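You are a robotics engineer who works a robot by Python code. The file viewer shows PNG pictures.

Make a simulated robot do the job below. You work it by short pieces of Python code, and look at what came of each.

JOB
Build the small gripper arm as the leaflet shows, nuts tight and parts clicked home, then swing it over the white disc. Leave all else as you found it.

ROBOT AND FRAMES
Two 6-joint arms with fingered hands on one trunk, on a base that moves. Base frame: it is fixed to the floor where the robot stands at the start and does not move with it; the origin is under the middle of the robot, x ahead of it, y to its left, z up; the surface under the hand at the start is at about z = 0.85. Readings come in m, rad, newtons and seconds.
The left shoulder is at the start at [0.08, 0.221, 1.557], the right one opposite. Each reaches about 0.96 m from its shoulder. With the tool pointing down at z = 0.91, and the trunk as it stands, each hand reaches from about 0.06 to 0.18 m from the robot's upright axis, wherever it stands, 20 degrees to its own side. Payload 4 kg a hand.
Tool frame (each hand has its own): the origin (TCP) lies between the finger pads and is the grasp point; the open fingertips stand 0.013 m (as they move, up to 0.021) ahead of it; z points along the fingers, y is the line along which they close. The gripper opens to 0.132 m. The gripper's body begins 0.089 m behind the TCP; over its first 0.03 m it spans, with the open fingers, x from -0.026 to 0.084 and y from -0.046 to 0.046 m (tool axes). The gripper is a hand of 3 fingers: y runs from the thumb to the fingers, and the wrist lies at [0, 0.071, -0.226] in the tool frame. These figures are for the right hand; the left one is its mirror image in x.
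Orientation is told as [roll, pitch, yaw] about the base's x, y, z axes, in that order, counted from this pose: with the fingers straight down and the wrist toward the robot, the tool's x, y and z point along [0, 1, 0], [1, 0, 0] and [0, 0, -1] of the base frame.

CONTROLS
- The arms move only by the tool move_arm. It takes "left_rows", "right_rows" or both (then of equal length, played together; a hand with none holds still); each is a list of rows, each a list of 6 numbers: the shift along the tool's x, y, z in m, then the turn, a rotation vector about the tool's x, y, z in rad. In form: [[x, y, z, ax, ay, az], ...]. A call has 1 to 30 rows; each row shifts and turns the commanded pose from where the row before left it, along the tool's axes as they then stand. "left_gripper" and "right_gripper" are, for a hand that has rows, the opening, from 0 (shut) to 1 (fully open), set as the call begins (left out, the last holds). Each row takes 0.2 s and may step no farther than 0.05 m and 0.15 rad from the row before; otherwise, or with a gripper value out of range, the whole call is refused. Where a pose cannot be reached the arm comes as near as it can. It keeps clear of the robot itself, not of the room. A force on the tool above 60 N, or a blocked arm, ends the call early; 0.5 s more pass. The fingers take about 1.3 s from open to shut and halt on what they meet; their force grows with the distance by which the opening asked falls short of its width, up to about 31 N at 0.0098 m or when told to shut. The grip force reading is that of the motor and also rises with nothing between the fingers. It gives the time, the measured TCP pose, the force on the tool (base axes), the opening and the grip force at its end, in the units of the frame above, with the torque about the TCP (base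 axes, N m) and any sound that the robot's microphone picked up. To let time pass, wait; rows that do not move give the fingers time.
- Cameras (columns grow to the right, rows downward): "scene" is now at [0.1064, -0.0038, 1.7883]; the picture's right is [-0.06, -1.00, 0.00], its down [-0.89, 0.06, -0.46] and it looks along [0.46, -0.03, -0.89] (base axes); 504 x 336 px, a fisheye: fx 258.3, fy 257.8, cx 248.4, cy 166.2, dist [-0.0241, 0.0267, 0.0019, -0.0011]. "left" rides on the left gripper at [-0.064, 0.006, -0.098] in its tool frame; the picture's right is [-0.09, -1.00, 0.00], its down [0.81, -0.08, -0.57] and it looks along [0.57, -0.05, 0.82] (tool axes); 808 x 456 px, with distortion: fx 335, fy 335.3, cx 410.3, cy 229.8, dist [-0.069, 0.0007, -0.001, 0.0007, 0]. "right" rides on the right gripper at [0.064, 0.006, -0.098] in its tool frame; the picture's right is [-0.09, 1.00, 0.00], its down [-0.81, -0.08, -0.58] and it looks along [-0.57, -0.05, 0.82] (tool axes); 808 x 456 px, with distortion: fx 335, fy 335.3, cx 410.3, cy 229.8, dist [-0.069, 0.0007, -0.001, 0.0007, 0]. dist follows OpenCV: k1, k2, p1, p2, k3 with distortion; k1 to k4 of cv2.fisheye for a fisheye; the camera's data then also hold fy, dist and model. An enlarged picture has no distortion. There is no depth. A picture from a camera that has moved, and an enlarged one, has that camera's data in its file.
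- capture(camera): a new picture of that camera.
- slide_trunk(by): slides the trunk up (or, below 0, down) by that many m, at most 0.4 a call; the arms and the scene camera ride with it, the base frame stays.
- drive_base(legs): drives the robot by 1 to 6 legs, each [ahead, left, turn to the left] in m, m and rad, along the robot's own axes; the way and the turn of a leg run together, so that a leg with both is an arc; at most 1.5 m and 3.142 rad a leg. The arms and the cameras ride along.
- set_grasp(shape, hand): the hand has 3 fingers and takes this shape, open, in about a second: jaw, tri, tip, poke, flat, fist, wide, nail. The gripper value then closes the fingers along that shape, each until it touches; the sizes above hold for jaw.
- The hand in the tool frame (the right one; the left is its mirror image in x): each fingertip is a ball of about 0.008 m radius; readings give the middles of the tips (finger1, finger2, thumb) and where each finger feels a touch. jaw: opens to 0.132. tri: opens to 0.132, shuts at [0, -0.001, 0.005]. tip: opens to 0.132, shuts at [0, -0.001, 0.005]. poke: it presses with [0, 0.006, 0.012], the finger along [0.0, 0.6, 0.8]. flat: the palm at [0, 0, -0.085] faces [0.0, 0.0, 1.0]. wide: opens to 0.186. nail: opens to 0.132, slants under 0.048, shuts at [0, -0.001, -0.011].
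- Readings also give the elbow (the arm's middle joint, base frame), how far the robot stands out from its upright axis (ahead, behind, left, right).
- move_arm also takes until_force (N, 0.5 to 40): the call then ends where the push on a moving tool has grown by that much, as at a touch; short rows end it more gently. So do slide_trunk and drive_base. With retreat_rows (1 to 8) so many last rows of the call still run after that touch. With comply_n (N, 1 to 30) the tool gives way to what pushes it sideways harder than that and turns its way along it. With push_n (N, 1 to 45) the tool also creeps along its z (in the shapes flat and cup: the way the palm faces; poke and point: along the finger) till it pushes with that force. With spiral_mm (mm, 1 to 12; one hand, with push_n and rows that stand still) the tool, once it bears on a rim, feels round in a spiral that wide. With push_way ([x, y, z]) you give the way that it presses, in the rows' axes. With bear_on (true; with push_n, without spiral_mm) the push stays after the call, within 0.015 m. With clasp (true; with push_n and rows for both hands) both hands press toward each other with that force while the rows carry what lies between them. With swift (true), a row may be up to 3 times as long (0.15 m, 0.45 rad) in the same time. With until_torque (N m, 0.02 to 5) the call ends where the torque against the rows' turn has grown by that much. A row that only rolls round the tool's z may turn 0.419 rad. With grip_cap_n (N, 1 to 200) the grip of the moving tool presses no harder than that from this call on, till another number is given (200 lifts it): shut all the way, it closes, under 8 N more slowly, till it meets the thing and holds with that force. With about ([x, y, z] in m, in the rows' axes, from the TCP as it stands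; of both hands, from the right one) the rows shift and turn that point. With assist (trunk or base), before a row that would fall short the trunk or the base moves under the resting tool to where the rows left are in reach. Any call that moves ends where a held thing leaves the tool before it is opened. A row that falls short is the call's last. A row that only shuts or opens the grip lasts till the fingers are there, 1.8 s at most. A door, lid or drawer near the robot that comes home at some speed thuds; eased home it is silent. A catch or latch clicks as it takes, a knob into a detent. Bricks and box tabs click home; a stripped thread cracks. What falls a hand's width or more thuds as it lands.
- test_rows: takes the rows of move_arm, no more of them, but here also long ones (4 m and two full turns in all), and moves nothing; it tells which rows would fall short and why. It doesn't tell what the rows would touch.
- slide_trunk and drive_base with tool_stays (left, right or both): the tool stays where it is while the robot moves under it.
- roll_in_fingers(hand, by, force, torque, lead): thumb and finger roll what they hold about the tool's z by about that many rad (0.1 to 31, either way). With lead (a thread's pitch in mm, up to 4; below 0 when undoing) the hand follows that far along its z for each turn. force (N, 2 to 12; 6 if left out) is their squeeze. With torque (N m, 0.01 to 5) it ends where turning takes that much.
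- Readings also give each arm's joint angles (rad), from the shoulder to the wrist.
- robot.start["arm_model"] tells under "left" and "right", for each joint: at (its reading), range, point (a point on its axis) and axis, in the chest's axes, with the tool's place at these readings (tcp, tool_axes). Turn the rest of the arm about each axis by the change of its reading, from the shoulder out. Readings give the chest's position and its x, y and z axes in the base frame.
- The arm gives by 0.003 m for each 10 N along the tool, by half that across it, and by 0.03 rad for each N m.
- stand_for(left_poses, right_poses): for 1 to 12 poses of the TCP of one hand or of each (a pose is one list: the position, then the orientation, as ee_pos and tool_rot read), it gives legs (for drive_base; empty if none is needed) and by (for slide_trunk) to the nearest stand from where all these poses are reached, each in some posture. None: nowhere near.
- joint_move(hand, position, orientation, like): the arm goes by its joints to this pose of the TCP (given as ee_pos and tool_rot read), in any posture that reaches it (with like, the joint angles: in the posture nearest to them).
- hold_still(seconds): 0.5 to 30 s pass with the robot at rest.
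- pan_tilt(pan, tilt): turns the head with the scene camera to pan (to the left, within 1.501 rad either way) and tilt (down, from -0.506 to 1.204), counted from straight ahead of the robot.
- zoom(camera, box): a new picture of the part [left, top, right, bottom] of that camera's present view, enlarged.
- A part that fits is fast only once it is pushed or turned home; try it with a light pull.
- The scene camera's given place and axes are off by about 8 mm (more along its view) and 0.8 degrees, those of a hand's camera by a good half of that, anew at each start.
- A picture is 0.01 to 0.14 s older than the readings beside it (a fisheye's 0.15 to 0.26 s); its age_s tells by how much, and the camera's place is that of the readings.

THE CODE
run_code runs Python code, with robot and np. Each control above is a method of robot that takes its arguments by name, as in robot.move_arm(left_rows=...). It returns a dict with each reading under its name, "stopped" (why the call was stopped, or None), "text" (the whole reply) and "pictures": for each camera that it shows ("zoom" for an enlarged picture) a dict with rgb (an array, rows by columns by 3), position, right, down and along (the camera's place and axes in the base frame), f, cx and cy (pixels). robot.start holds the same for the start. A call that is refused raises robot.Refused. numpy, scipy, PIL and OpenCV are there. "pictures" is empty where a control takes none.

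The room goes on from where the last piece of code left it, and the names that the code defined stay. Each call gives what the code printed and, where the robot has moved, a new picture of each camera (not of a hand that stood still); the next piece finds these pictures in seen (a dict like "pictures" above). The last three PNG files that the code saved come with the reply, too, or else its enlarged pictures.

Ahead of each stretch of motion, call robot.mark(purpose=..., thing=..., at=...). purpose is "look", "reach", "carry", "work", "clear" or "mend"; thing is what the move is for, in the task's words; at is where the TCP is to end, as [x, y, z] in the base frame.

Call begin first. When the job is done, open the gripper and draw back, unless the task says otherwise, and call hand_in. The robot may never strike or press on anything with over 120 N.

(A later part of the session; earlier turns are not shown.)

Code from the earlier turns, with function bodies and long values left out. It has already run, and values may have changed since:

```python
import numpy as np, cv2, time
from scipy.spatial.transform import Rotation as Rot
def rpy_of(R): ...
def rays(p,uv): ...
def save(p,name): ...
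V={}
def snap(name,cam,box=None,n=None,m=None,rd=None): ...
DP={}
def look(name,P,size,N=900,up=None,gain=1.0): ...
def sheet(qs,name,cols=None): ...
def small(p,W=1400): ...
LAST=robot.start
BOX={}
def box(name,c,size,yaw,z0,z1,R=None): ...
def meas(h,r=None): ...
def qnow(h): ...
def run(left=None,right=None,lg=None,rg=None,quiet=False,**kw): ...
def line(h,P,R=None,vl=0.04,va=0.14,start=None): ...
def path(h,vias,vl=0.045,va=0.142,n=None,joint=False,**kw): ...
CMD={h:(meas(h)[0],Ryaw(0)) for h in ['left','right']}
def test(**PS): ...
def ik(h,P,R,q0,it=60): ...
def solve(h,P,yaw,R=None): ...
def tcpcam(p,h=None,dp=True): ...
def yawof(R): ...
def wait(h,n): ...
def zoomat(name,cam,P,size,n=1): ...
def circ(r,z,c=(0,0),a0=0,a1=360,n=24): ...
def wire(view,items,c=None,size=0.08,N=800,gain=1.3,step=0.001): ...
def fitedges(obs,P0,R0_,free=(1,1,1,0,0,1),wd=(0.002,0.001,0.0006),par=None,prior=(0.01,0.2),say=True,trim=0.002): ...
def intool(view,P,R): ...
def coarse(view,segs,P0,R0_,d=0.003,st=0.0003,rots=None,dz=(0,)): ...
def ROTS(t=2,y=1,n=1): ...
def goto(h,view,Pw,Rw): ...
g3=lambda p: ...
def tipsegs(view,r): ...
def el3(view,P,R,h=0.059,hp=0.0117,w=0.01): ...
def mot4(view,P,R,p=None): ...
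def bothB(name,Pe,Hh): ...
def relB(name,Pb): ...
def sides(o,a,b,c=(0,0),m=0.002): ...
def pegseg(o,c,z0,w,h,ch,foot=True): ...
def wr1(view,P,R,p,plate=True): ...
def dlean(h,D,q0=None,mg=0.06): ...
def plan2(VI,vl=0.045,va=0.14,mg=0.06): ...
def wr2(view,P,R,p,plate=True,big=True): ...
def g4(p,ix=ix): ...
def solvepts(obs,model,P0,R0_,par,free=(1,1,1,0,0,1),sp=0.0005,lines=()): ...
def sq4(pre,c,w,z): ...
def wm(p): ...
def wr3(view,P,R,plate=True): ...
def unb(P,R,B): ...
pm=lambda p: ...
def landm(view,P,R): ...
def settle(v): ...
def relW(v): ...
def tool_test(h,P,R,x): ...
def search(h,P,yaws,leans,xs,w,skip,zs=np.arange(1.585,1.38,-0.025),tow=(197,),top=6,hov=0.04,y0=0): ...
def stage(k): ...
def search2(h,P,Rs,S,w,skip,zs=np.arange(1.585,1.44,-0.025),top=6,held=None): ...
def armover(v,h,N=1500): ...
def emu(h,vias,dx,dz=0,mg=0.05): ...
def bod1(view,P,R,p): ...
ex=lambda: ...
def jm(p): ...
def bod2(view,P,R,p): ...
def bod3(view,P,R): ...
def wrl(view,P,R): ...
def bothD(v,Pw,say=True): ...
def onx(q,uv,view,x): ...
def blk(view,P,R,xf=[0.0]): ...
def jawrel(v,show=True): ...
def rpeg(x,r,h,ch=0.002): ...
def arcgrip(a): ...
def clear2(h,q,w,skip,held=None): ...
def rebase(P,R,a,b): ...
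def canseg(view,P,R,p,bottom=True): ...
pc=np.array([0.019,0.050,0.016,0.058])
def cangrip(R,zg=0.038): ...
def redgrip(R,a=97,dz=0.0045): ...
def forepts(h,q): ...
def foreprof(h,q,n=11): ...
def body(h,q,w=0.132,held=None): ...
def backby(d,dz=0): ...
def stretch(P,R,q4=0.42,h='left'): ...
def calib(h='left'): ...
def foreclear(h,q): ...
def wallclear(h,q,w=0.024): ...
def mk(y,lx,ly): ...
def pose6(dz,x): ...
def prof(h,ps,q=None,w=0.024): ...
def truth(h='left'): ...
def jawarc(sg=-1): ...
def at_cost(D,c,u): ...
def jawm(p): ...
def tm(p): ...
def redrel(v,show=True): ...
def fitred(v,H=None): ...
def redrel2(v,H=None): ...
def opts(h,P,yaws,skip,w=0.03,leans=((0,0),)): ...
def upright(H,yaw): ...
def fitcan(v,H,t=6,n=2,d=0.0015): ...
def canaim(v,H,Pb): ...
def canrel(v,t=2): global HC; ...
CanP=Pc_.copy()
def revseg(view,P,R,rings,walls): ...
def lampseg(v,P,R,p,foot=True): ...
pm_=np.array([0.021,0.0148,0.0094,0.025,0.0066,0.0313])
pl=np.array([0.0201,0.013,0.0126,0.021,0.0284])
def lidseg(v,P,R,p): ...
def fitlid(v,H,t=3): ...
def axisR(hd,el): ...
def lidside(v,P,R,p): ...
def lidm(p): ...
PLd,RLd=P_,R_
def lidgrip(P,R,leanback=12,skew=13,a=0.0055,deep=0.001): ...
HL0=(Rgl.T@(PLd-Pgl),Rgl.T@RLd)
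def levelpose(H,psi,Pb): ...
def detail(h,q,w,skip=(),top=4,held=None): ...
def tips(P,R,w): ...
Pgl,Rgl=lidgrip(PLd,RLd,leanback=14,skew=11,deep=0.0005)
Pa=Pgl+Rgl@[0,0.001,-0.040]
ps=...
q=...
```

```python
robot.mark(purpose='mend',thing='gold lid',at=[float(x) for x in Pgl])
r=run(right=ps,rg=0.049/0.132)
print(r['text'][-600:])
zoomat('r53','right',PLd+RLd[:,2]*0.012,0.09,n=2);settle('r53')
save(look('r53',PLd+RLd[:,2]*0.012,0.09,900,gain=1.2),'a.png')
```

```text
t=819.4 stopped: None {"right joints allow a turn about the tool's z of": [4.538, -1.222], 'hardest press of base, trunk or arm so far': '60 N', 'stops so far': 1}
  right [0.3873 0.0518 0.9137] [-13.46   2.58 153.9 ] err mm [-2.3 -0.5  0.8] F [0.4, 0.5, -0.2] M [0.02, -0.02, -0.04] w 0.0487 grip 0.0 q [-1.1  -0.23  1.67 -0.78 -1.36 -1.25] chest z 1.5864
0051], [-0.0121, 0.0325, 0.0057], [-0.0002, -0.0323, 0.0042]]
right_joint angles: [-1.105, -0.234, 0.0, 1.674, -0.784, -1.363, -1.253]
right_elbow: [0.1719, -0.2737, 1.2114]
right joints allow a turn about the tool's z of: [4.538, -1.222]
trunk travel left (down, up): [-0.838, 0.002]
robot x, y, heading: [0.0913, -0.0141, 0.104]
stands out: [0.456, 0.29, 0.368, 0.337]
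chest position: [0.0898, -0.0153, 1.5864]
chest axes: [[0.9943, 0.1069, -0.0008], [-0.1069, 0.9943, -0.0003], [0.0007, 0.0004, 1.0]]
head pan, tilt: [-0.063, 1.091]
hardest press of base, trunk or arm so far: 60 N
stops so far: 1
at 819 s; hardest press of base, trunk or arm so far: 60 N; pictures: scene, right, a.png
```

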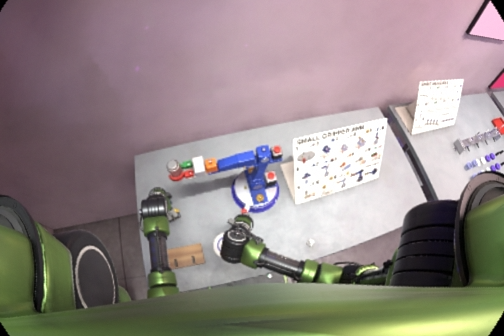

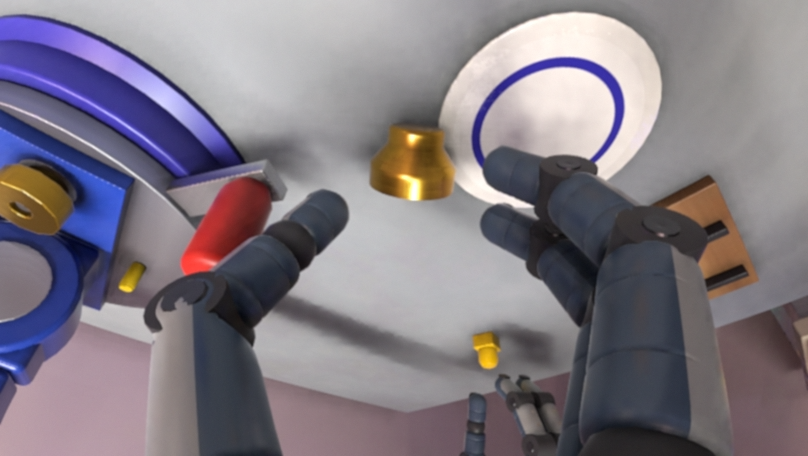

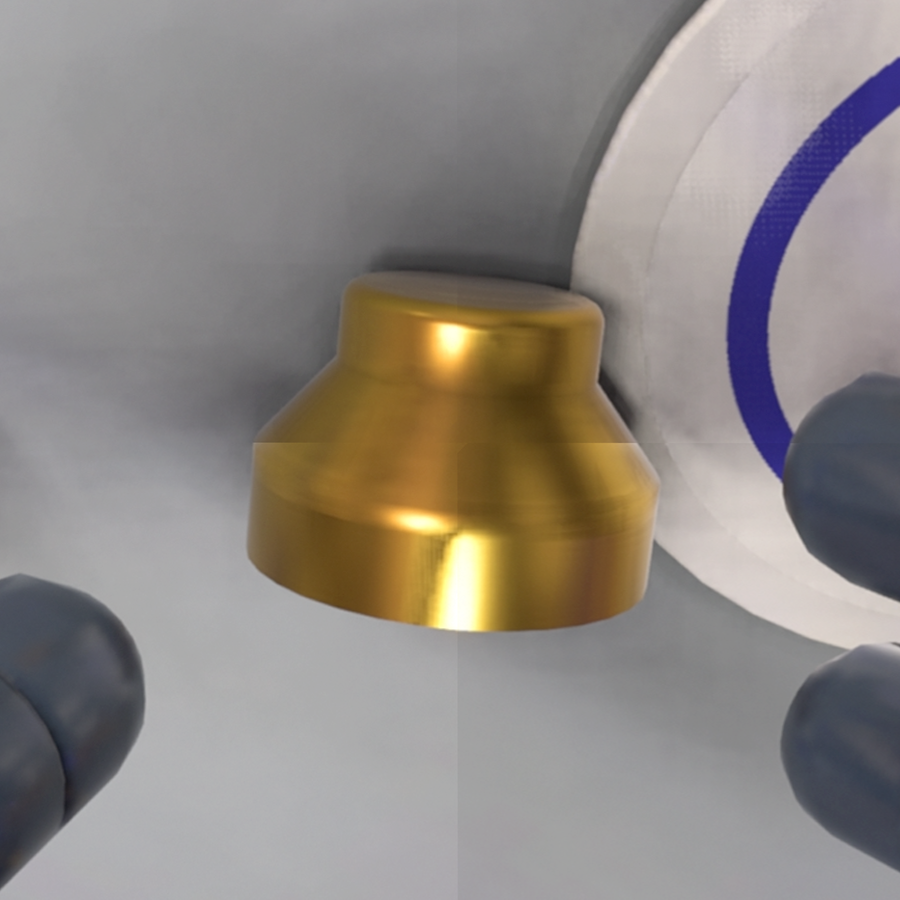

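```python
settle('r52')
def lidall(v,P,R):
    Rs,h1,Rk,h2,h3=pl
    return revseg(v,P,R,[(Rs-0.0001,0.0003,75,1),(Rk-0.0003,h3-0.0005,75,0)],[(Rs,0.001,Rs,0.008),(Rk,h2+0.001,Rk,h3-0.0015)])
P_,R_=coarse('r53',lidall('r53',PLd,RLd),PLd,RLd,d=0.003,st=0.0005,rots=ROTS(4,4,1),dz=(-0.002,0,0.002))
for k in range(2):P_,R_,_=fitedges([('r53',lidall('r53',P_,R_))],P_,R_,free=(1,1,1,1,1,1),wd=(0.001,0.0006,0.0004))
print('r53',P_,R_[:,2],np.degrees(np.arctan2(R_[1,2],R_[0,2])),np.degrees(np.arcsin(R_[2,2])))
P2,R2=coarse('r52',lidall('r52',PLd,RLd),PLd,RLd,d=0.003,st=0.0005,rots=ROTS(4,4,1),dz=(-0.002,0,0.002))
for k in range(2):P2,R2,_=fitedges([('r52',lidall('r52',P2,R2))],P2,R2,free=(1,1,1,1,1,1),wd=(0.001,0.0006,0.0004))
print('r52',P2,R2[:,2],np.degrees(np.arctan2(R2[1,2],R2[0,2])),np.degrees(np.arcsin(R2[2,2])))
P3,R3,_=fitedges([('r53',lidall('r53',P_,R_)),('r52',lidall('r52',P_,R_))],P_,R_,free=(1,1,1,1,1,1),wd=(0.0015,0.001,0.0006,0.0004))
print('both',P3,R3[:,2],np.degrees(np.arctan2(R3[1,2],R3[0,2])),np.degrees(np.arcsin(R3[2,2])))
sheet([wire('r53',[(lidall('r53',P_,R_),P_,R_),(lidall('r53',P3,R3),P3,R3,(255,0,255))],size=0.06,N=700),wire('r52',[(lidall('r52',P2,R2),P2,R2),(lidall('r52',P3,R3),P3,R3,(255,0,255))],size=0.06,N=700)],'a.png')
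print(tcpcam('r53')[0],CMD['right'][0],DP['r53'])
```

```text
fit [0.4013 0.0695 0.8746] rpy [-166.07   64.98   68.26] par [] rms mm 0.03
fit [0.4013 0.0695 0.8746] rpy [-165.82   64.94   68.54] par [] rms mm 0.03
r53 [0.4013 0.0695 0.8746] [-0.5493 -0.7278 -0.4106] -127.0452620906729 -24.242488632699924
fit [0.4022 0.0693 0.8741] rpy [-165.72   64.98   68.73] par [] rms mm 0.03
fit [0.4022 0.0693 0.8741] rpy [-165.52   64.93   68.97] par [] rms mm 0.03
r52 [0.4022 0.0693 0.8741] [-0.5481 -0.7289 -0.4103] -126.94415194705867 -24.22331682474687
fit [0.402  0.0694 0.8741] rpy [-165.07   65.17   68.84] par [] rms mm 0.07
both [0.402  0.0694 0.8741] [-0.5568 -0.7248 -0.4057] -127.53490037856017 -23.935896341776502
[0.388  0.0517 0.9133] [0.3896 0.0523 0.9129] [ 0.      0.      0.     -0.0007  0.0001  0.0004]
at 819 s; hardest press of base, trunk or arm so far: 60 N; pictures: a.png
```

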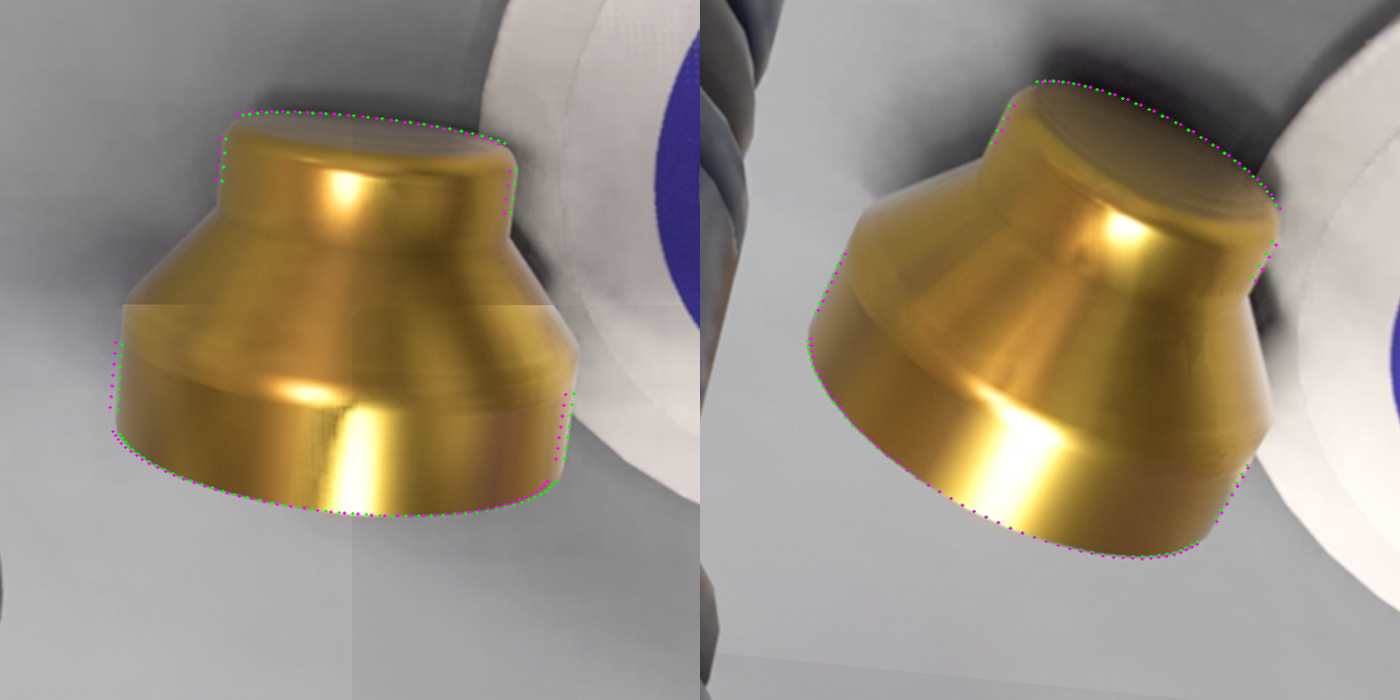

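```python
PLd,RLd=P_,R_
Pgl,Rgl=lidgrip(PLd,RLd,leanback=14,skew=11,a=0.0058,deep=0.0008)
Pc,Rc=goto('right','r53',Pgl,Rgl)
print(Pgl,Pc,Pc-CMD['right'][0],[t[2] for t in tips(Pgl,Rgl,0.049)])
ps=line('right',Pc,Rc,vl=0.005)
r=run(right=ps,until_force=2.5)
print(r['text'][:500])
zoomat('r54','right',PLd+RLd[:,2]*0.012,0.09,n=2);settle('r54')
P_,R_=coarse('r54',lidall('r54',PLd,RLd),PLd,RLd,d=0.003,st=0.0005,rots=ROTS(4,4,1),dz=(-0.002,0,0.002))
for k in range(2):P_,R_,_=fitedges([('r54',lidall('r54',P_,R_))],P_,R_,free=(1,1,1,1,1,1),wd=(0.001,0.0006,0.0004))
Hn=intool('r54',P_,R_);print(Hn[0],Hn[1][:,2])
def tiploc(H,r):
    for k in r:
        if k.startswith('right_finger') and 'tip' in k:
            for t in r[k]:
                l=H[1].T@(np.array(t)-H[0]);print('  tip',t,'axial %.1f radial %.1f'%(l[2]*1000,np.hypot(l[0],l[1])*1000))
print([k for k in r]);tiploc(Hn,r)
save(wire('r54',[(lidall('r54',P_,R_),P_,R_)],size=0.09,N=900),'a.png')
```

```text
[0.395  0.0592 0.8747] [0.3966 0.0598 0.8742] [ 0.007   0.0075 -0.0386] [np.float64(0.865466364529647), np.float64(0.8711658151454507), np.float64(0.8723330032385163)]
t=821.6 stopped: stopped in row 9 (right hand): the force on the tool changed by as much as was asked; the commanded pose now lies on the row's line, as far along as the tool got {'right_touch': [None, None, [-0.0041, -0.0628, -0.0412]], "right joints allow a turn about the tool's z of": [4.538, -1.222], 'hardest press of base, trunk or arm so far': '60 N', 'stops so far': 1, 'stopped in row 9 (right hand)': "the force on the tool changed by as much as was asked; the commanded pose now lies on the row's line, as far along as the tool got"}
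  right [0.3918 0.0561 0.8893] [-13.98   2.69 153.38] err mm [-4.8 -3.7 15.1] F [-2.2, 0.2, 1.0] M [-0.02, -0.12, -0.06] w 0.0483 grip 0.1 q [-1.1  -0.2   1.57 -0.8  -1.31 -1.19] chest z 1.5864
clock: 821.6
left_ee_pos: [0.4494, 0.3005, 0.914]
left_tool_rot: [0.11, 0.01, -2.563]
left_ft_force: [0.7, 0.0, -0.9]
left_moment: [0.02, -0.01, -0.04]
left_width: 0.0389
left_finger_force: 0.0
left_shape: jaw
left_fingertips: [[-0.0121, 0.0285, 0.0057], [0.0119, 0.0276, 0.0066], [-0.0005, -0.0285, 0.0043]]
left_joint angles: [0.183, -0.354, 0.0, 1.791, -0.157, -0.735, -2.735]
left_elbow: [0.0518, 0.1843, 1.2177]
right_ee_pos: [0.3918, 0.0561, 0.8893]
right_tool_rot: [-0.244, 0.047, 2.677]
right
fit [0.4019 0.0691 0.874 ] rpy [-153.62   62.53   82.16] par [] rms mm 0.03
fit [0.4019 0.0691 0.874 ] rpy [-154.8    62.81   80.86] par [] rms mm 0.03
[-0.0117 -0.0026  0.0184] [0.9665 0.1849 0.1782]
['stopped', 'text', 'clock', 'left_ee_pos', 'left_tool_rot', 'left_ft_force', 'left_moment', 'left_width', 'left_finger_force', 'left_shape', 'left_fingertips', 'left_joint angles', 'left_elbow', 'right_ee_pos', 'right_tool_rot', 'right_ft_force', 'right_moment', 'right_width', 'right_finger_force', 'right_shape', 'right_fingertips', 'right_touch', 'right_joint angles', 'right_elbow', "right joints allow a turn about the tool's z of", 'trunk travel left (down, up)', 'robot x, y, heading', 'stands out', 'chest position', 'chest axes', 'head pan, tilt', 'hardest press of base, trunk or arm so far', 'stops so far', 'stopped in row 9 (right hand)', 'pictures']
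  tip [0.0125, 0.0329, 0.0051] axial 27.6 radial 35.5
  tip [-0.0121, 0.0325, 0.0057] axial 3.9 radial 37.1
  tip [-0.0002, -0.0323, 0.0042] axial 3.1 radial 34.7
at 822 s; hardest press of base, trunk or arm so far: 60 N; pictures: scene, right, a.png
```

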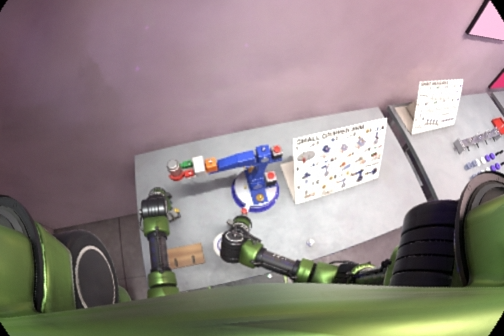

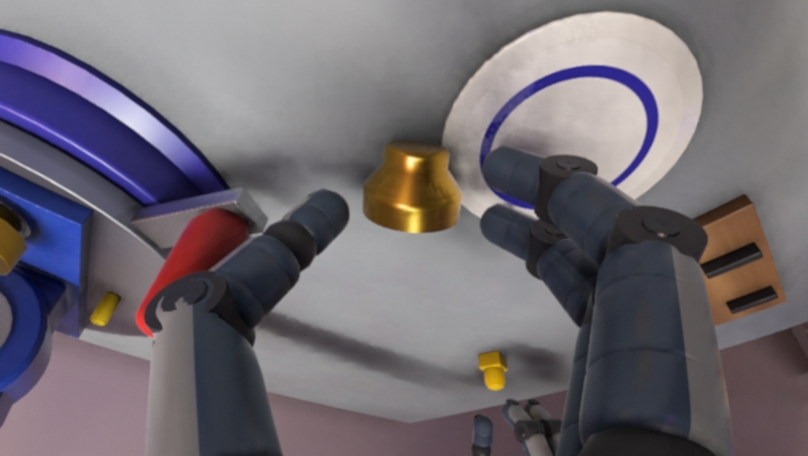

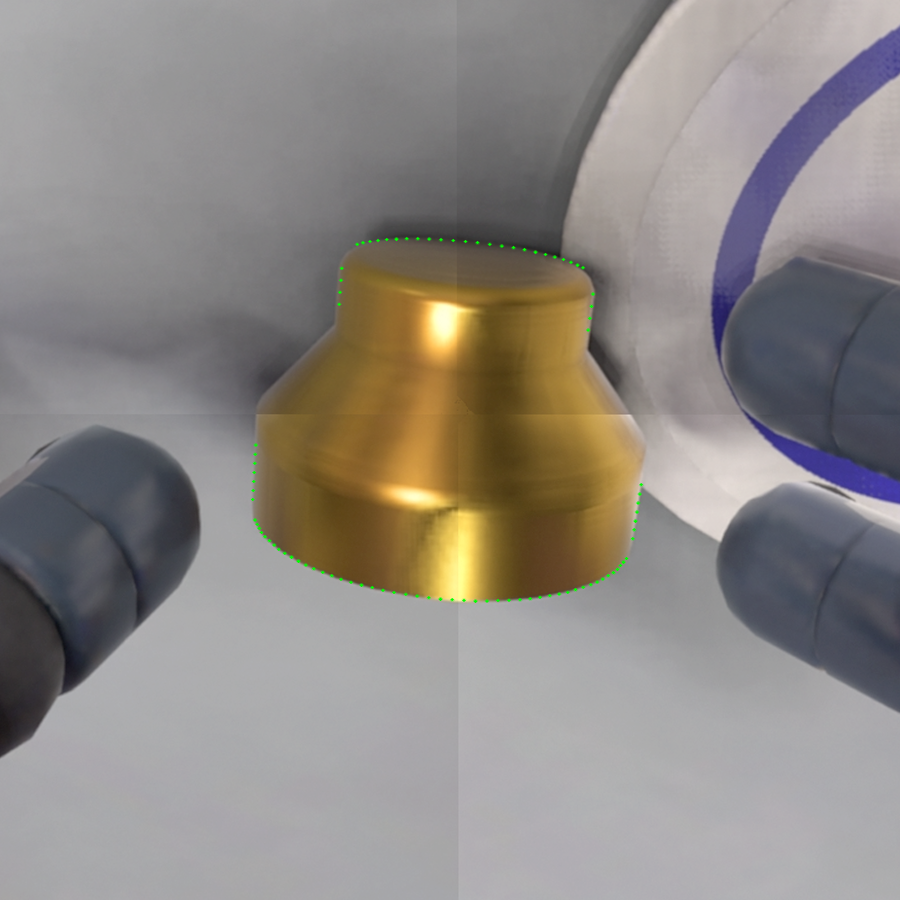

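```python
Pt,Rt=tcpcam('r54');tp=Pt+Rt@[-0.0041,-0.0628,-0.0412];print('touch',tp, 'F in tool',Rt.T@[-2.2-0.4,0.2-0.5,1.0+0.2])
print('handle dist',np.hypot(*(tp[:2]-[0.462,0.028])))
snap('r55','right');settle('r55')
HC=np.array([0.462,0.028])
sheet([wire('r55',[(circ(0.0105,0.935,HC)+circ(0.0105,0.888,HC),np.zeros(3),np.eye(3))],c=np.r_[HC,0.91],size=0.09,N=600),wire('r52',[(circ(0.0105,0.935,HC)+circ(0.0105,0.888,HC),np.zeros(3),np.eye(3))],c=np.r_[HC,0.91],size=0.09,N=600)],'a.png')
```

```text
touch [0.4435 0.024  0.9329] F in tool [ 1.0772  2.1289 -1.6117]
handle dist 0.01892904187255513
at 822 s; hardest press of base, trunk or arm so far: 60 N; pictures: a.png
```

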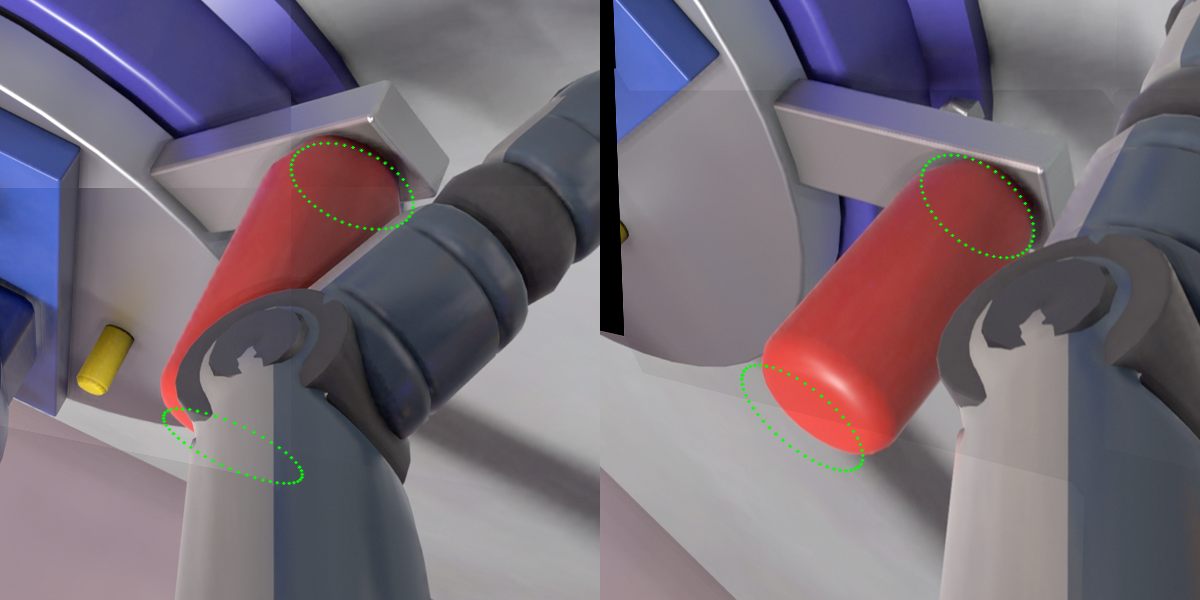

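```python
def hseg(v,P,p):
    Rh,H=p;return revseg(v,P,np.eye(3),[(Rh,0.0003,60,1)],[(Rh,0.004,Rh,H-0.004)])
def htop(v,P,p):
    Rh,H=p;return revseg(v,P,np.eye(3),[(Rh-0.0007,H-0.0007,70,0)],[])
P0=np.array([0.4635,0.027,0.8875]);p0=[0.0105,0.0435]
Ph_,_,ph_=fitedges([('r52',lambda p:hseg('r52',P0,p)+htop('r52',P0,p)),('r55',lambda p:hseg('r55',P0,p)[:-2]+hseg('r55',P0,p)[-2:])],P0,np.eye(3),free=(1,1,1,0,0,0),par=p0,wd=(0.002,0.001,0.0006))
a=wire('r55',[(hseg('r55',Ph_,ph_)+htop('r55',Ph_,ph_),Ph_,np.eye(3))],c=np.r_[HC,0.91],size=0.09,N=600)
sheet([a,wire('r52',[(hseg('r52',Ph_,ph_)+htop('r52',Ph_,ph_),Ph_,np.eye(3))],c=np.r_[HC,0.91],size=0.09,N=600)],'a.png')
Pt,Rt=tcpcam('r55')
def ontoolx(q,uv,x):
    d=Rt.T@rays(q,uv)[0];o=Rt.T@(q['position']-Pt);return o+d*(x-o[0])/d[0]
for nm,uv in[('centre',(258,345)),('outer',(176,375)),('top',(290,290)),('in',(345,312))]:
    print(nm,[ontoolx(a,uv,x).round(4) for x in(0.008,0.012)])
```

```text
fit [0.4546 0.0229 0.8938] rpy [0. 0. 0.] par [10.22 42.62] rms mm 0.06
centre [array([ 0.008, -0.058, -0.044]), array([ 0.012 , -0.0534, -0.0482])]
outer [array([ 0.008 , -0.0665, -0.0492]), array([ 0.012 , -0.0613, -0.053 ])]
top [array([ 0.008 , -0.0588, -0.0347]), array([ 0.012 , -0.0542, -0.0395])]
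in [array([ 0.008 , -0.0494, -0.0386]), array([ 0.012 , -0.0454, -0.0431])]
at 822 s; hardest press of base, trunk or arm so far: 60 N; pictures: a.png
```

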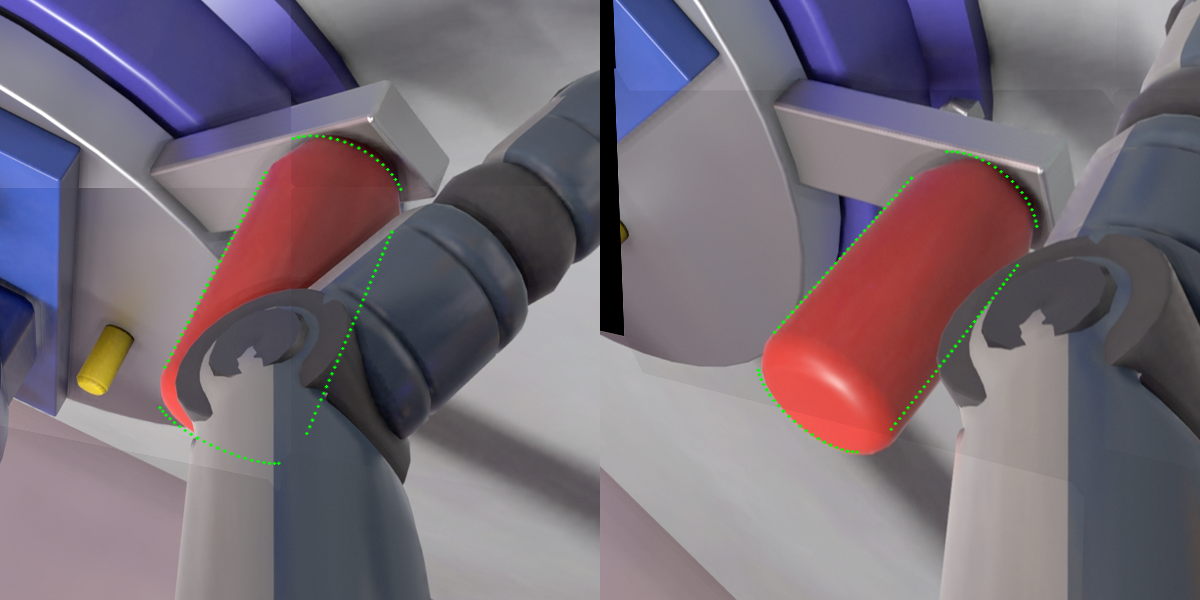

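```python
HC=np.array([0.4546,0.0229]);box('handle',HC,(0.021,0.021),162,0.856,0.9364)
PLd,RLd=P_,R_
def hclear(P,R,w):
    k=np.array([0,-0.0535+0.3*(0.0483-w),-0.048]);t=np.array([0,-w/2-0.008,0.0042]);b=np.array([0,-0.035,-0.09])
    L=[(k,0.0122)]+[(k+(t-k)*s,0.0115-0.003*s) for s in np.linspace(0.1,1,8)]+[(k+(b-k)*s,0.0122) for s in np.linspace(0.1,1,8)]
    o=[]
    for v,r_ in L:
        X=P+R@v;dr=np.hypot(*(X[:2]-HC))-(0.0112-0.004);dz=X[2]-(0.9364-0.004)
        o.append(np.hypot(max(dr,0),max(dz,0))-0.004-r_)
    return min(o)
print('now %.1f'%(hclear(Pt,Rt,0.0483)*1000))
def lidgrip2(P,R,lb,sk,roll,a=0.0058,deep=0.0):
    Pg,Rg=lidgrip(P,R,lb,sk,a,deep);Q=Rot.from_rotvec(R[:,2]*np.radians(roll)).as_matrix();return P+Q@(Pg-P),Q@Rg
for lb in(10,14,18):
  for sk in(9,11):
    for roll in(0,6,10,14,-6):
        P,R=lidgrip2(PLd,RLd,lb,sk,roll);T=tips(P,R,0.0445)
        print(lb,sk,roll,np.degrees(rpy_of(R)).round(1),'handle open %.1f shut %.1f'%(hclear(P,R,0.0445)*1000,hclear(P,R,0.038)*1000),'B over disc %.1f A %.1f'%((T[0][2]-0.008-0.8543)*1000,(T[1][2]-0.008-0.8543)*1000))
```

```text
now -0.2
10 9 0 [ -9.9   1.6 151.8] handle open -4.8 shut -2.9 B over disc 5.2 A 9.3
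10 9 6 [ -9.2   7.  149.4] handle open 1.2 shut 3.1 B over disc 2.6 A 6.4
10 9 10 [ -8.8  10.6 147.8] handle open 5.4 shut 7.2 B over disc 0.8 A 4.4
10 9 14 [ -8.5  14.2 146.2] handle open 9.8 shut 11.6 B over disc -0.9 A 2.5
10 9 -6 [-10.8  -3.8 154.3] handle open -10.3 shut -8.4 B over disc 7.7 A 12.2
10 11 0 [ -9.8   1.9 153.8] handle open -5.3 shut -3.3 B over disc 5.0 A 9.1
10 11 6 [ -8.9   7.3 151.4] handle open 0.6 shut 2.5 B over disc 2.5 A 6.2
10 11 10 [ -8.4  10.9 149.8] handle open 4.8 shut 6.7 B over disc 0.8 A 4.2
10 11 14 [ -8.   14.5 148.3] handle open 9.3 shut 11.1 B over disc -0.9 A 2.3
10 11 -6 [-11.   -3.4 156.3] handle open -10.7 shut -8.7 B over disc 7.5 A 12.0
14 9 0 [-13.8   2.2 151.7] handle open -3.1 shut -1.3 B over disc 3.6 A 9.4
14 9 6 [-13.1   7.6 149.3] handle open 2.9 shut 4.7 B over disc 1.0 A 6.4
14 9 10 [-12.8  11.2 147.7] handle open 7.1 shut 8.8 B over disc -0.7 A 4.5
14 9 14 [-12.5  14.8 146.1] handle open 11.4 shut 13.2 B over disc -2.4 A 2.6
14 9 -6 [-14.8  -3.2 154.2] handle open -8.7 shut -6.9 B over disc 6.2 A 12.3
14 11 0 [-13.8   2.6 153.7] handle open -3.9 shut -2.0 B over disc 3.4 A 9.1
14 11 6 [-12.8   8.  151.3] handle open 2.1 shut 4.0 B over disc 0.9 A 6.2
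14 11 10 [-12.4  11.6 149.7] handle open 6.3 shut 8.1 B over disc -0.8 A 4.2
14 11 14 [-12.   15.3 148.1] handle open 10.7 shut 12.5 B over disc -2.5 A 2.3
14 11 -6 [-14.9  -2.7 156.1] handle open -9.5 shut -7.6 B over disc 5.9 A 12.1
18 9 0 [-17.8   2.8 151.5] handle open -1.0 shut 0.7 B over disc 2.1 A 9.5
18 9 6 [-17.1   8.2 149.1] handle open 4.8 shut 6.5 B over disc -0.4 A 6.5
18 9 10 [-16.7  11.8 147.5] handle open 9.0 shut 10.7 B over disc -2.2 A 4.6
18 9 14 [-16.5  15.4 145.9] handle open 13.3 shut 14.9 B over disc -3.9 A 2.7
18 9 -6 [-18.7  -2.6 154. ] handle open -6.5 shut -4.8 B over disc 4.7 A 12.4
18 11 0 [-17.7   3.4 153.4] handle open -2.0 shut -0.2 B over disc 1.8 A 9.1
18 11 6 [-16.8   8.8 151.1] handle open 3.9 shut 5.7 B over disc -0.7 A 6.2
18 11 10 [-16.3  12.4 149.5] handle open 8.1 shut 9.9 B over disc -2.3 A 4.3
18 11 14 [-16.   16.  147.9] handle open 12.5 shut 14.2 B over disc -4.0 A 2.3
18 11 -6 [-18.8  -2.  155.9] handle open -7.5 shut -5.8 B over disc 4.3 A 12.1
at 822 s; hardest press of base, trunk or arm so far: 60 N; pictures: none, as the robot has not moved
```

```python
Pm,_=meas('right');d=Pc-Pa;t=(Pm-Pa)@d/(d@d);CMD['right']=(Pa+d*t,Rc);print(CMD['right'][0],tcpcam('r54')[0])
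Pgl,Rgl=lidgrip2(PLd,RLd,14,10,6.3,a=0.006,deep=0.0)
Pc2,Rc2=goto('right','r54',Pgl,Rgl)
P0_,R0c=CMD['right']
mid=(P0_+(Pc2-P0_)*0.45+Rt@[0,0.0003,0],Rot.from_rotvec(Rot.from_matrix(Rc2@R0c.T).as_rotvec()*0.85).as_matrix()@R0c)
ps=path('right',[mid,(Pc2,Rc2)],vl=0.004,va=0.04)
off=tcpcam('r54')[0]-P0_;Ro=tcpcam('r54')[1]@R0c.T
for P,R in ps:
    T=tips(P+off,Ro@R,0.0445);loc=[RLd.T@(t-PLd) for t in T]
    print(P,'handle %.1f'%(hclear(P+off,Ro@R,0.0445)*1000),'rad',[round(np.hypot(l[0],l[1])*1000,1) for l in loc],'ax',[round(l[2]*1000,1) for l in loc])
```

```text
[0.3938 0.0568 0.8898] [0.3919 0.0565 0.8889]
[0.3938 0.0568 0.8898] handle 1.3 rad [np.float64(33.2), np.float64(35.1), np.float64(34.1)] ax [np.float64(26.6), np.float64(3.4), np.float64(3.5)]
[0.3939 0.0569 0.8891] handle 2.6 rad [np.float64(32.5), np.float64(34.4), np.float64(34.3)] ax [np.float64(26.6), np.float64(3.4), np.float64(3.7)]
[0.3944 0.0575 0.8863] handle 3.7 rad [np.float64(30.6), np.float64(32.9), np.float64(33.7)] ax [np.float64(27.0), np.float64(3.8), np.float64(4.4)]
[0.395  0.0581 0.8827] handle 3.9 rad [np.float64(29.0), np.float64(31.7), np.float64(32.7)] ax [np.float64(27.5), np.float64(4.3), np.float64(5.1)]
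[0.3959 0.0587 0.8791] handle 3.3 rad [np.float64(27.7), np.float64(31.0), np.float64(32.1)] ax [np.float64(28.1), np.float64(4.9), np.float64(5.7)]
[0.3965 0.0591 0.8765] handle 3.0 rad [np.float64(27.1), np.float64(30.8), np.float64(31.9)] ax [np.float64(28.5), np.float64(5.3), np.float64(6.2)]
[0.3967 0.0593 0.8757] handle 2.9 rad [np.float64(27.0), np.float64(30.8), np.float64(31.8)] ax [np.float64(28.6), np.float64(5.4), np.float64(6.3)]
at 822 s; hardest press of base, trunk or arm so far: 60 N; pictures: none, as the robot has not moved
```

```python
r=run(right=ps,rg=0.0448/0.132,until_force=4)
def lidlook(v,P0,R0_,save_=True,d=0.003):
    zoomat(v,'right',P0+R0_[:,2]*0.012,0.09,n=1);settle(v)
    P_,R_=coarse(v,lidall(v,P0,R0_),P0,R0_,d=d,st=0.0005,rots=ROTS(4,4,1),dz=(-0.002,0,0.002))
    for k in range(2):P_,R_,_=fitedges([(v,lidall(v,P_,R_))],P_,R_,free=(1,1,1,1,1,1),wd=(0.001,0.0006,0.0004),say=k==1)
    Hn=intool(v,P_,R_);print('in hand',Hn[0],Hn[1][:,2],'world axis',R_[:,2]);tiploc(Hn,LAST)
    if save_:save(wire(v,[(lidall(v,P_,R_),P_,R_)],size=0.09,N=900),'a.png')
    return P_,R_,Hn
P_,R_,Hn=lidlook('r56',PLd,RLd)
```

```text
t=823.3 stopped: None {'right_touch': [[0.016, 0.0305, 0.0149], None, None], "right joints allow a turn about the tool's z of": [4.363, -1.396], 'hardest press of base, trunk or arm so far': '60 N', 'stops so far': 1}
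  right [0.3946 0.0587 0.8767] [-12.95   7.96 150.17] err mm [-2.1 -0.6  1. ] F [-0.9, -0.9, 1.4] M [-0.02, 0.04, 0.01] w 0.0443 grip 0.0 q [-1.16 -0.15  1.46 -0.88 -1.4  -1.08] chest z 1.5865
fit [0.4022 0.0696 0.8732] rpy [-152.27   61.31   83.88] par [] rms mm 0.04
in hand [-0.012  -0.0001  0.0063] [0.9658 0.1734 0.1928] world axis [-0.5454 -0.7224 -0.4249]
  tip [0.0111, 0.0296, 0.0045] axial 27.1 radial 26.1
  tip [-0.0111, 0.0303, 0.0054] axial 6.0 radial 29.8
  tip [0.0001, -0.0315, 0.0044] axial 5.9 radial 33.2
at 823 s; hardest press of base, trunk or arm so far: 60 N; pictures: scene, right, a.png
```

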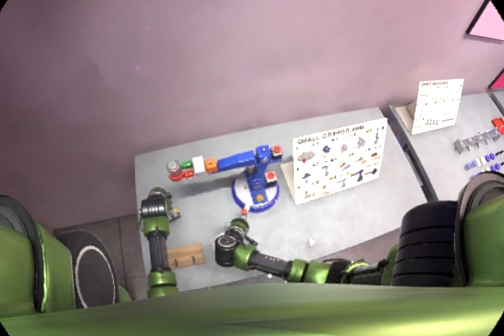

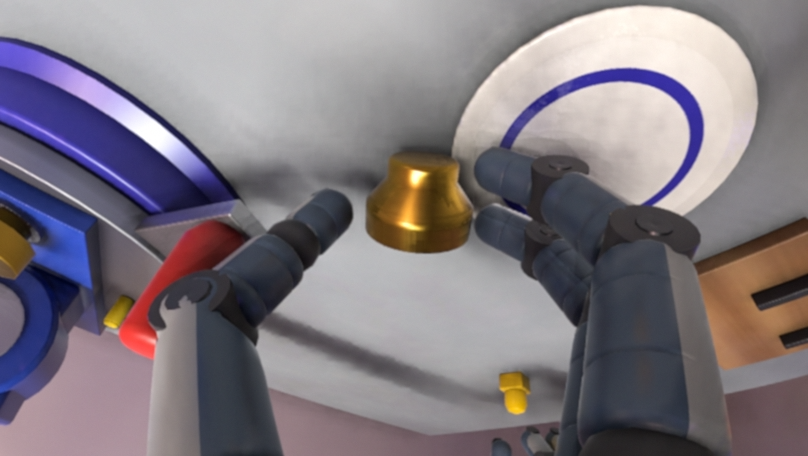

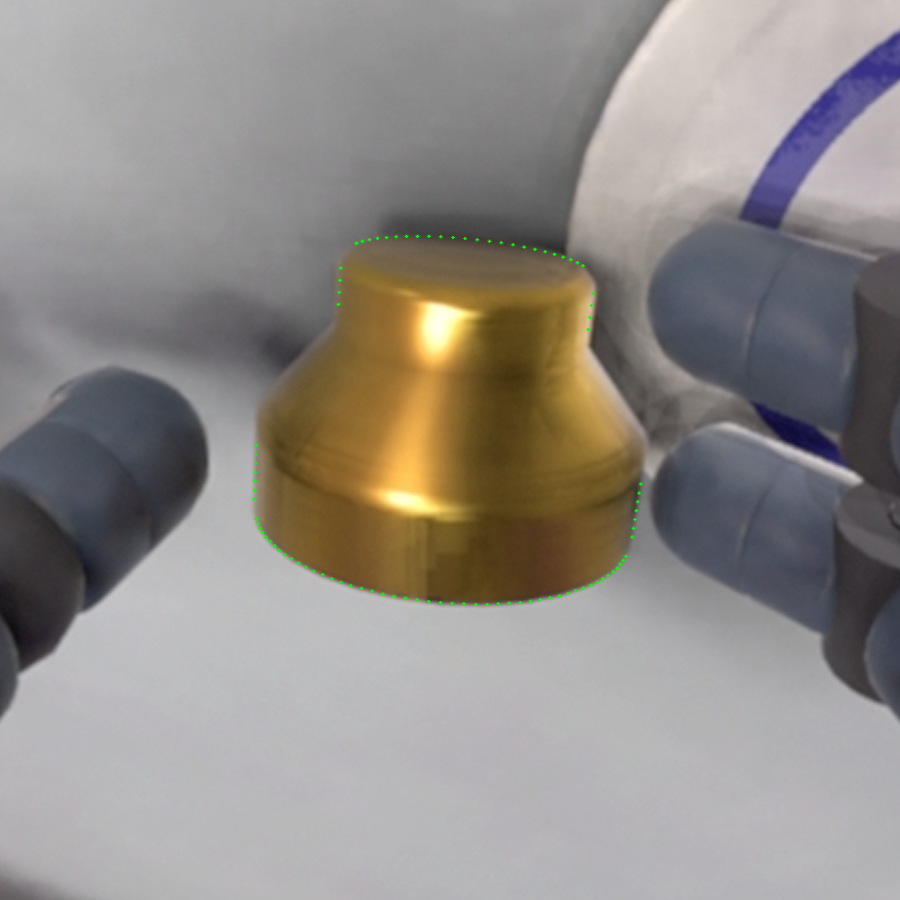

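```python
PLd,RLd=P_,R_
Pt,Rt=tcpcam('r56');Bw=Pt+Rt@[0.016,0.0305,0.0149];print('B touch',Bw,'handle %.1f'%(hclear(Pt,Rt,0.0443)*1000))
Pg,Rg=lidgrip2(PLd,RLd,9.5,10,6.3,a=0.006,deep=-0.0010)
Pc3,Rc3=goto('right','r56',Pg,Rg)
print('move',(Pg-Pt)*1000,np.degrees(Rot.from_matrix(Rg@Rt.T).as_rotvec()),'B after',Pg+Rg@[0.016,0.0305,0.0149],'handle %.1f'%(hclear(Pg,Rg,0.0443)*1000),hclear(Pg,Rg,0.038)*1000)
print('lid in tool',Rg.T@(PLd+RLd[:,2]*0.006-Pg))
```

```text
B touch [0.3651 0.0616 0.8545] handle 2.2
move [-0.1936  1.2099 -1.1267] [-3.5462  2.75   -0.7059] B after [0.3639 0.0618 0.8546] handle 1.2 3.019145089413351
lid in tool [-0.006   0.      0.0058]
at 823 s; hardest press of base, trunk or arm so far: 60 N; pictures: none, as the robot has not moved
```

```python
r=run(right=line('right',Pc3,Rc3,vl=0.002,va=0.04),until_force=4)
r=run(right=wait('right',2),rg=0.0,grip_cap_n=10)
print(r['right_fingertips'],r.get('heard'))
P_,R_,Hn=lidlook('r57',PLd,RLd)
```

```text
t=824.3 stopped: None {'right_touch': [[0.0155, 0.0283, 0.0141], None, None], "right joints allow a turn about the tool's z of": [4.538, -1.396], 'hardest press of base, trunk or arm so far': '60 N', 'stops so far': 1}
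  right [0.3937 0.0614 0.8763] [ -8.82   7.1  150.23] err mm [-2.8  0.9  1.7] F [0.3, -1.5, 2.2] M [-0.01, 0.04, 0.04] w 0.0444 grip 0.0 q [-1.15 -0.1   1.43 -0.84 -1.44 -1.15] chest z 1.5864
t=825.6 stopped: None {'left_mean force': [0.33, 0.28, -0.11], 'right_mean force': [-0.34, 0.11, 1.44], 'right_touch': [[0.0106, 0.0152, 0.0066], [-0.0115, 0.0198, 0.0055], [-0.0005, -0.0186, 0.0048]], "right joints allow a turn about the tool's z of": [4.538, -1.396], 'hardest press of base, trunk or arm so far': '60 N', 'stops so far': 1}
  right [0.3948 0.0607 0.874 ] [ -8.88   7.16 150.23] err mm [-1.7  0.2 -0.6] F [-0.8, 0.5, 0.2] M [-0.02, 0.0, 0.01] w 0.0331 grip 9.9 q [-1.15 -0.1   1.42 -0.85 -1.44 -1.15] chest z 1.5846
[[0.0115, 0.0211, 0.0044], [-0.0125, 0.0255, 0.0049], [0.001, -0.0246, 0.0036]] None
fit [0.401  0.071  0.8724] rpy [-163.28   63.46   73.68] par [] rms mm 0.02
in hand [-0.0114 -0.0001  0.0033] [0.953  0.1338 0.272 ] world axis [-0.5169 -0.7414 -0.428 ]
  tip [0.0115, 0.0211, 0.0044] axial 25.0 radial 18.8
  tip [-0.0125, 0.0255, 0.0049] axial 2.8 radial 25.5
  tip [0.001, -0.0246, 0.0036] axial 8.6 radial 26.0
at 826 s; hardest press of base, trunk or arm so far: 60 N; pictures: scene, right, a.png
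```

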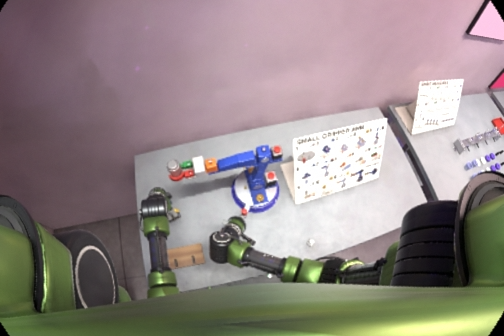

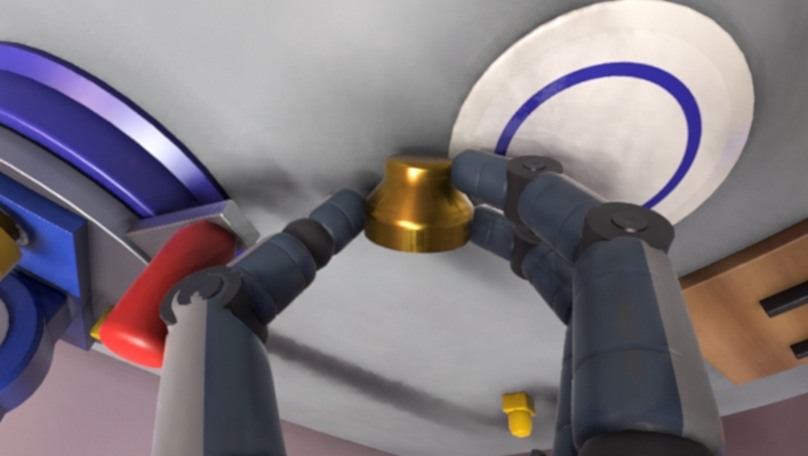

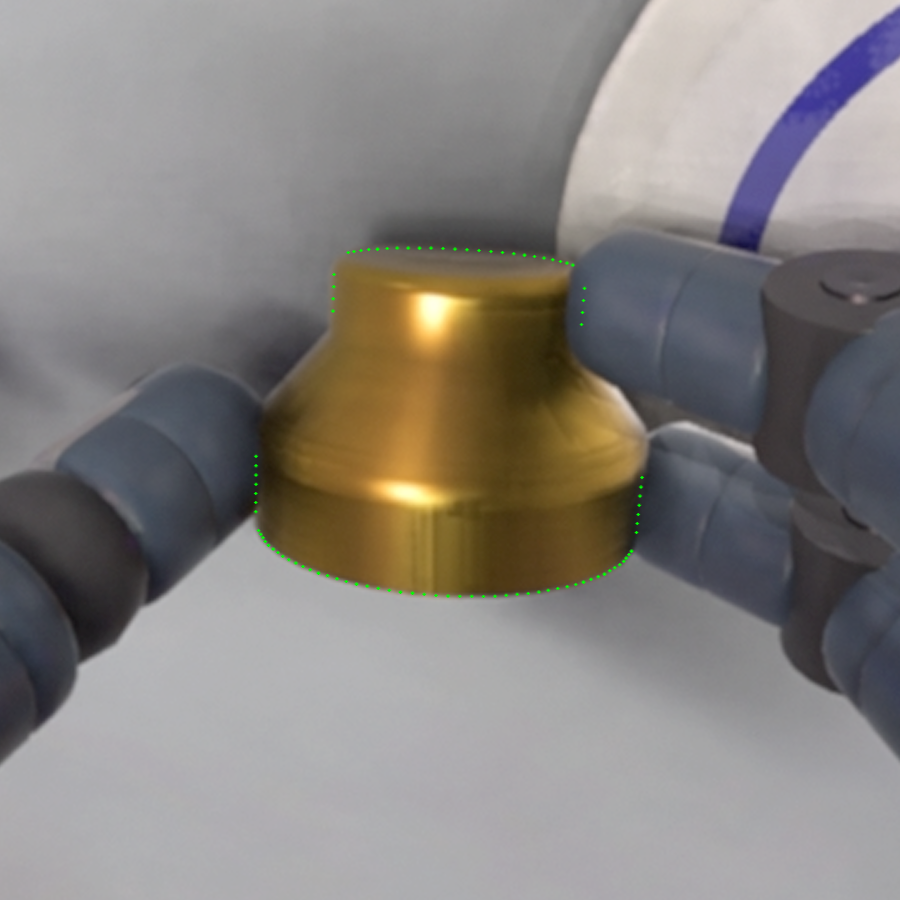

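```python
HL=Hn;BOX.pop('lid',None)
P0_,R0c=CMD['right']
ps=line('right',P0_+[-0.008,0.002,0.045],vl=0.012)
r=run(right=ps)
print(r['right_fingertips'],r.get('heard'))
Pt,Rt=meas('right')
P_,R_,Hn=lidlook('r58',Pt+Rt@HL[0],Rt@HL[1])
```

```text
t=827.2 stopped: None {'right_touch': [[0.0104, 0.0153, 0.0068], [-0.0108, 0.0195, 0.0057], [0.0002, -0.0186, 0.0036]], "right joints allow a turn about the tool's z of": [1.047, -1.396], 'hardest press of base, trunk or arm so far': '60 N', 'stops so far': 1}
  right [0.3873 0.0622 0.9198] [ -8.37   7.39 150.23] err mm [-1.2 -0.3  0.2] F [-0.2, 0.3, 1.4] M [0.0, 0.02, 0.02] w 0.0329 grip 9.8 q [-1.17 -0.13  1.59 -0.84 -1.55 -1.24] chest z 1.5846
[[0.0115, 0.0211, 0.0044], [-0.0125, 0.0255, 0.0049], [-0.0004, -0.0247, 0.0031]] None
fit [0.3929 0.0725 0.9177] rpy [-161.74   64.72   75.76] par [] rms mm 0.02
in hand [-0.011   0.0001  0.0033] [0.9589 0.1248 0.2548] world axis [-0.515  -0.7552 -0.4055]
  tip [0.0115, 0.0211, 0.0044] axial 24.5 radial 18.7
  tip [-0.0125, 0.0255, 0.0049] axial 2.1 radial 25.4
  tip [-0.0004, -0.0247, 0.0031] axial 7.0 radial 26.0
at 827 s; hardest press of base, trunk or arm so far: 60 N; pictures: scene, right, a.png
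```

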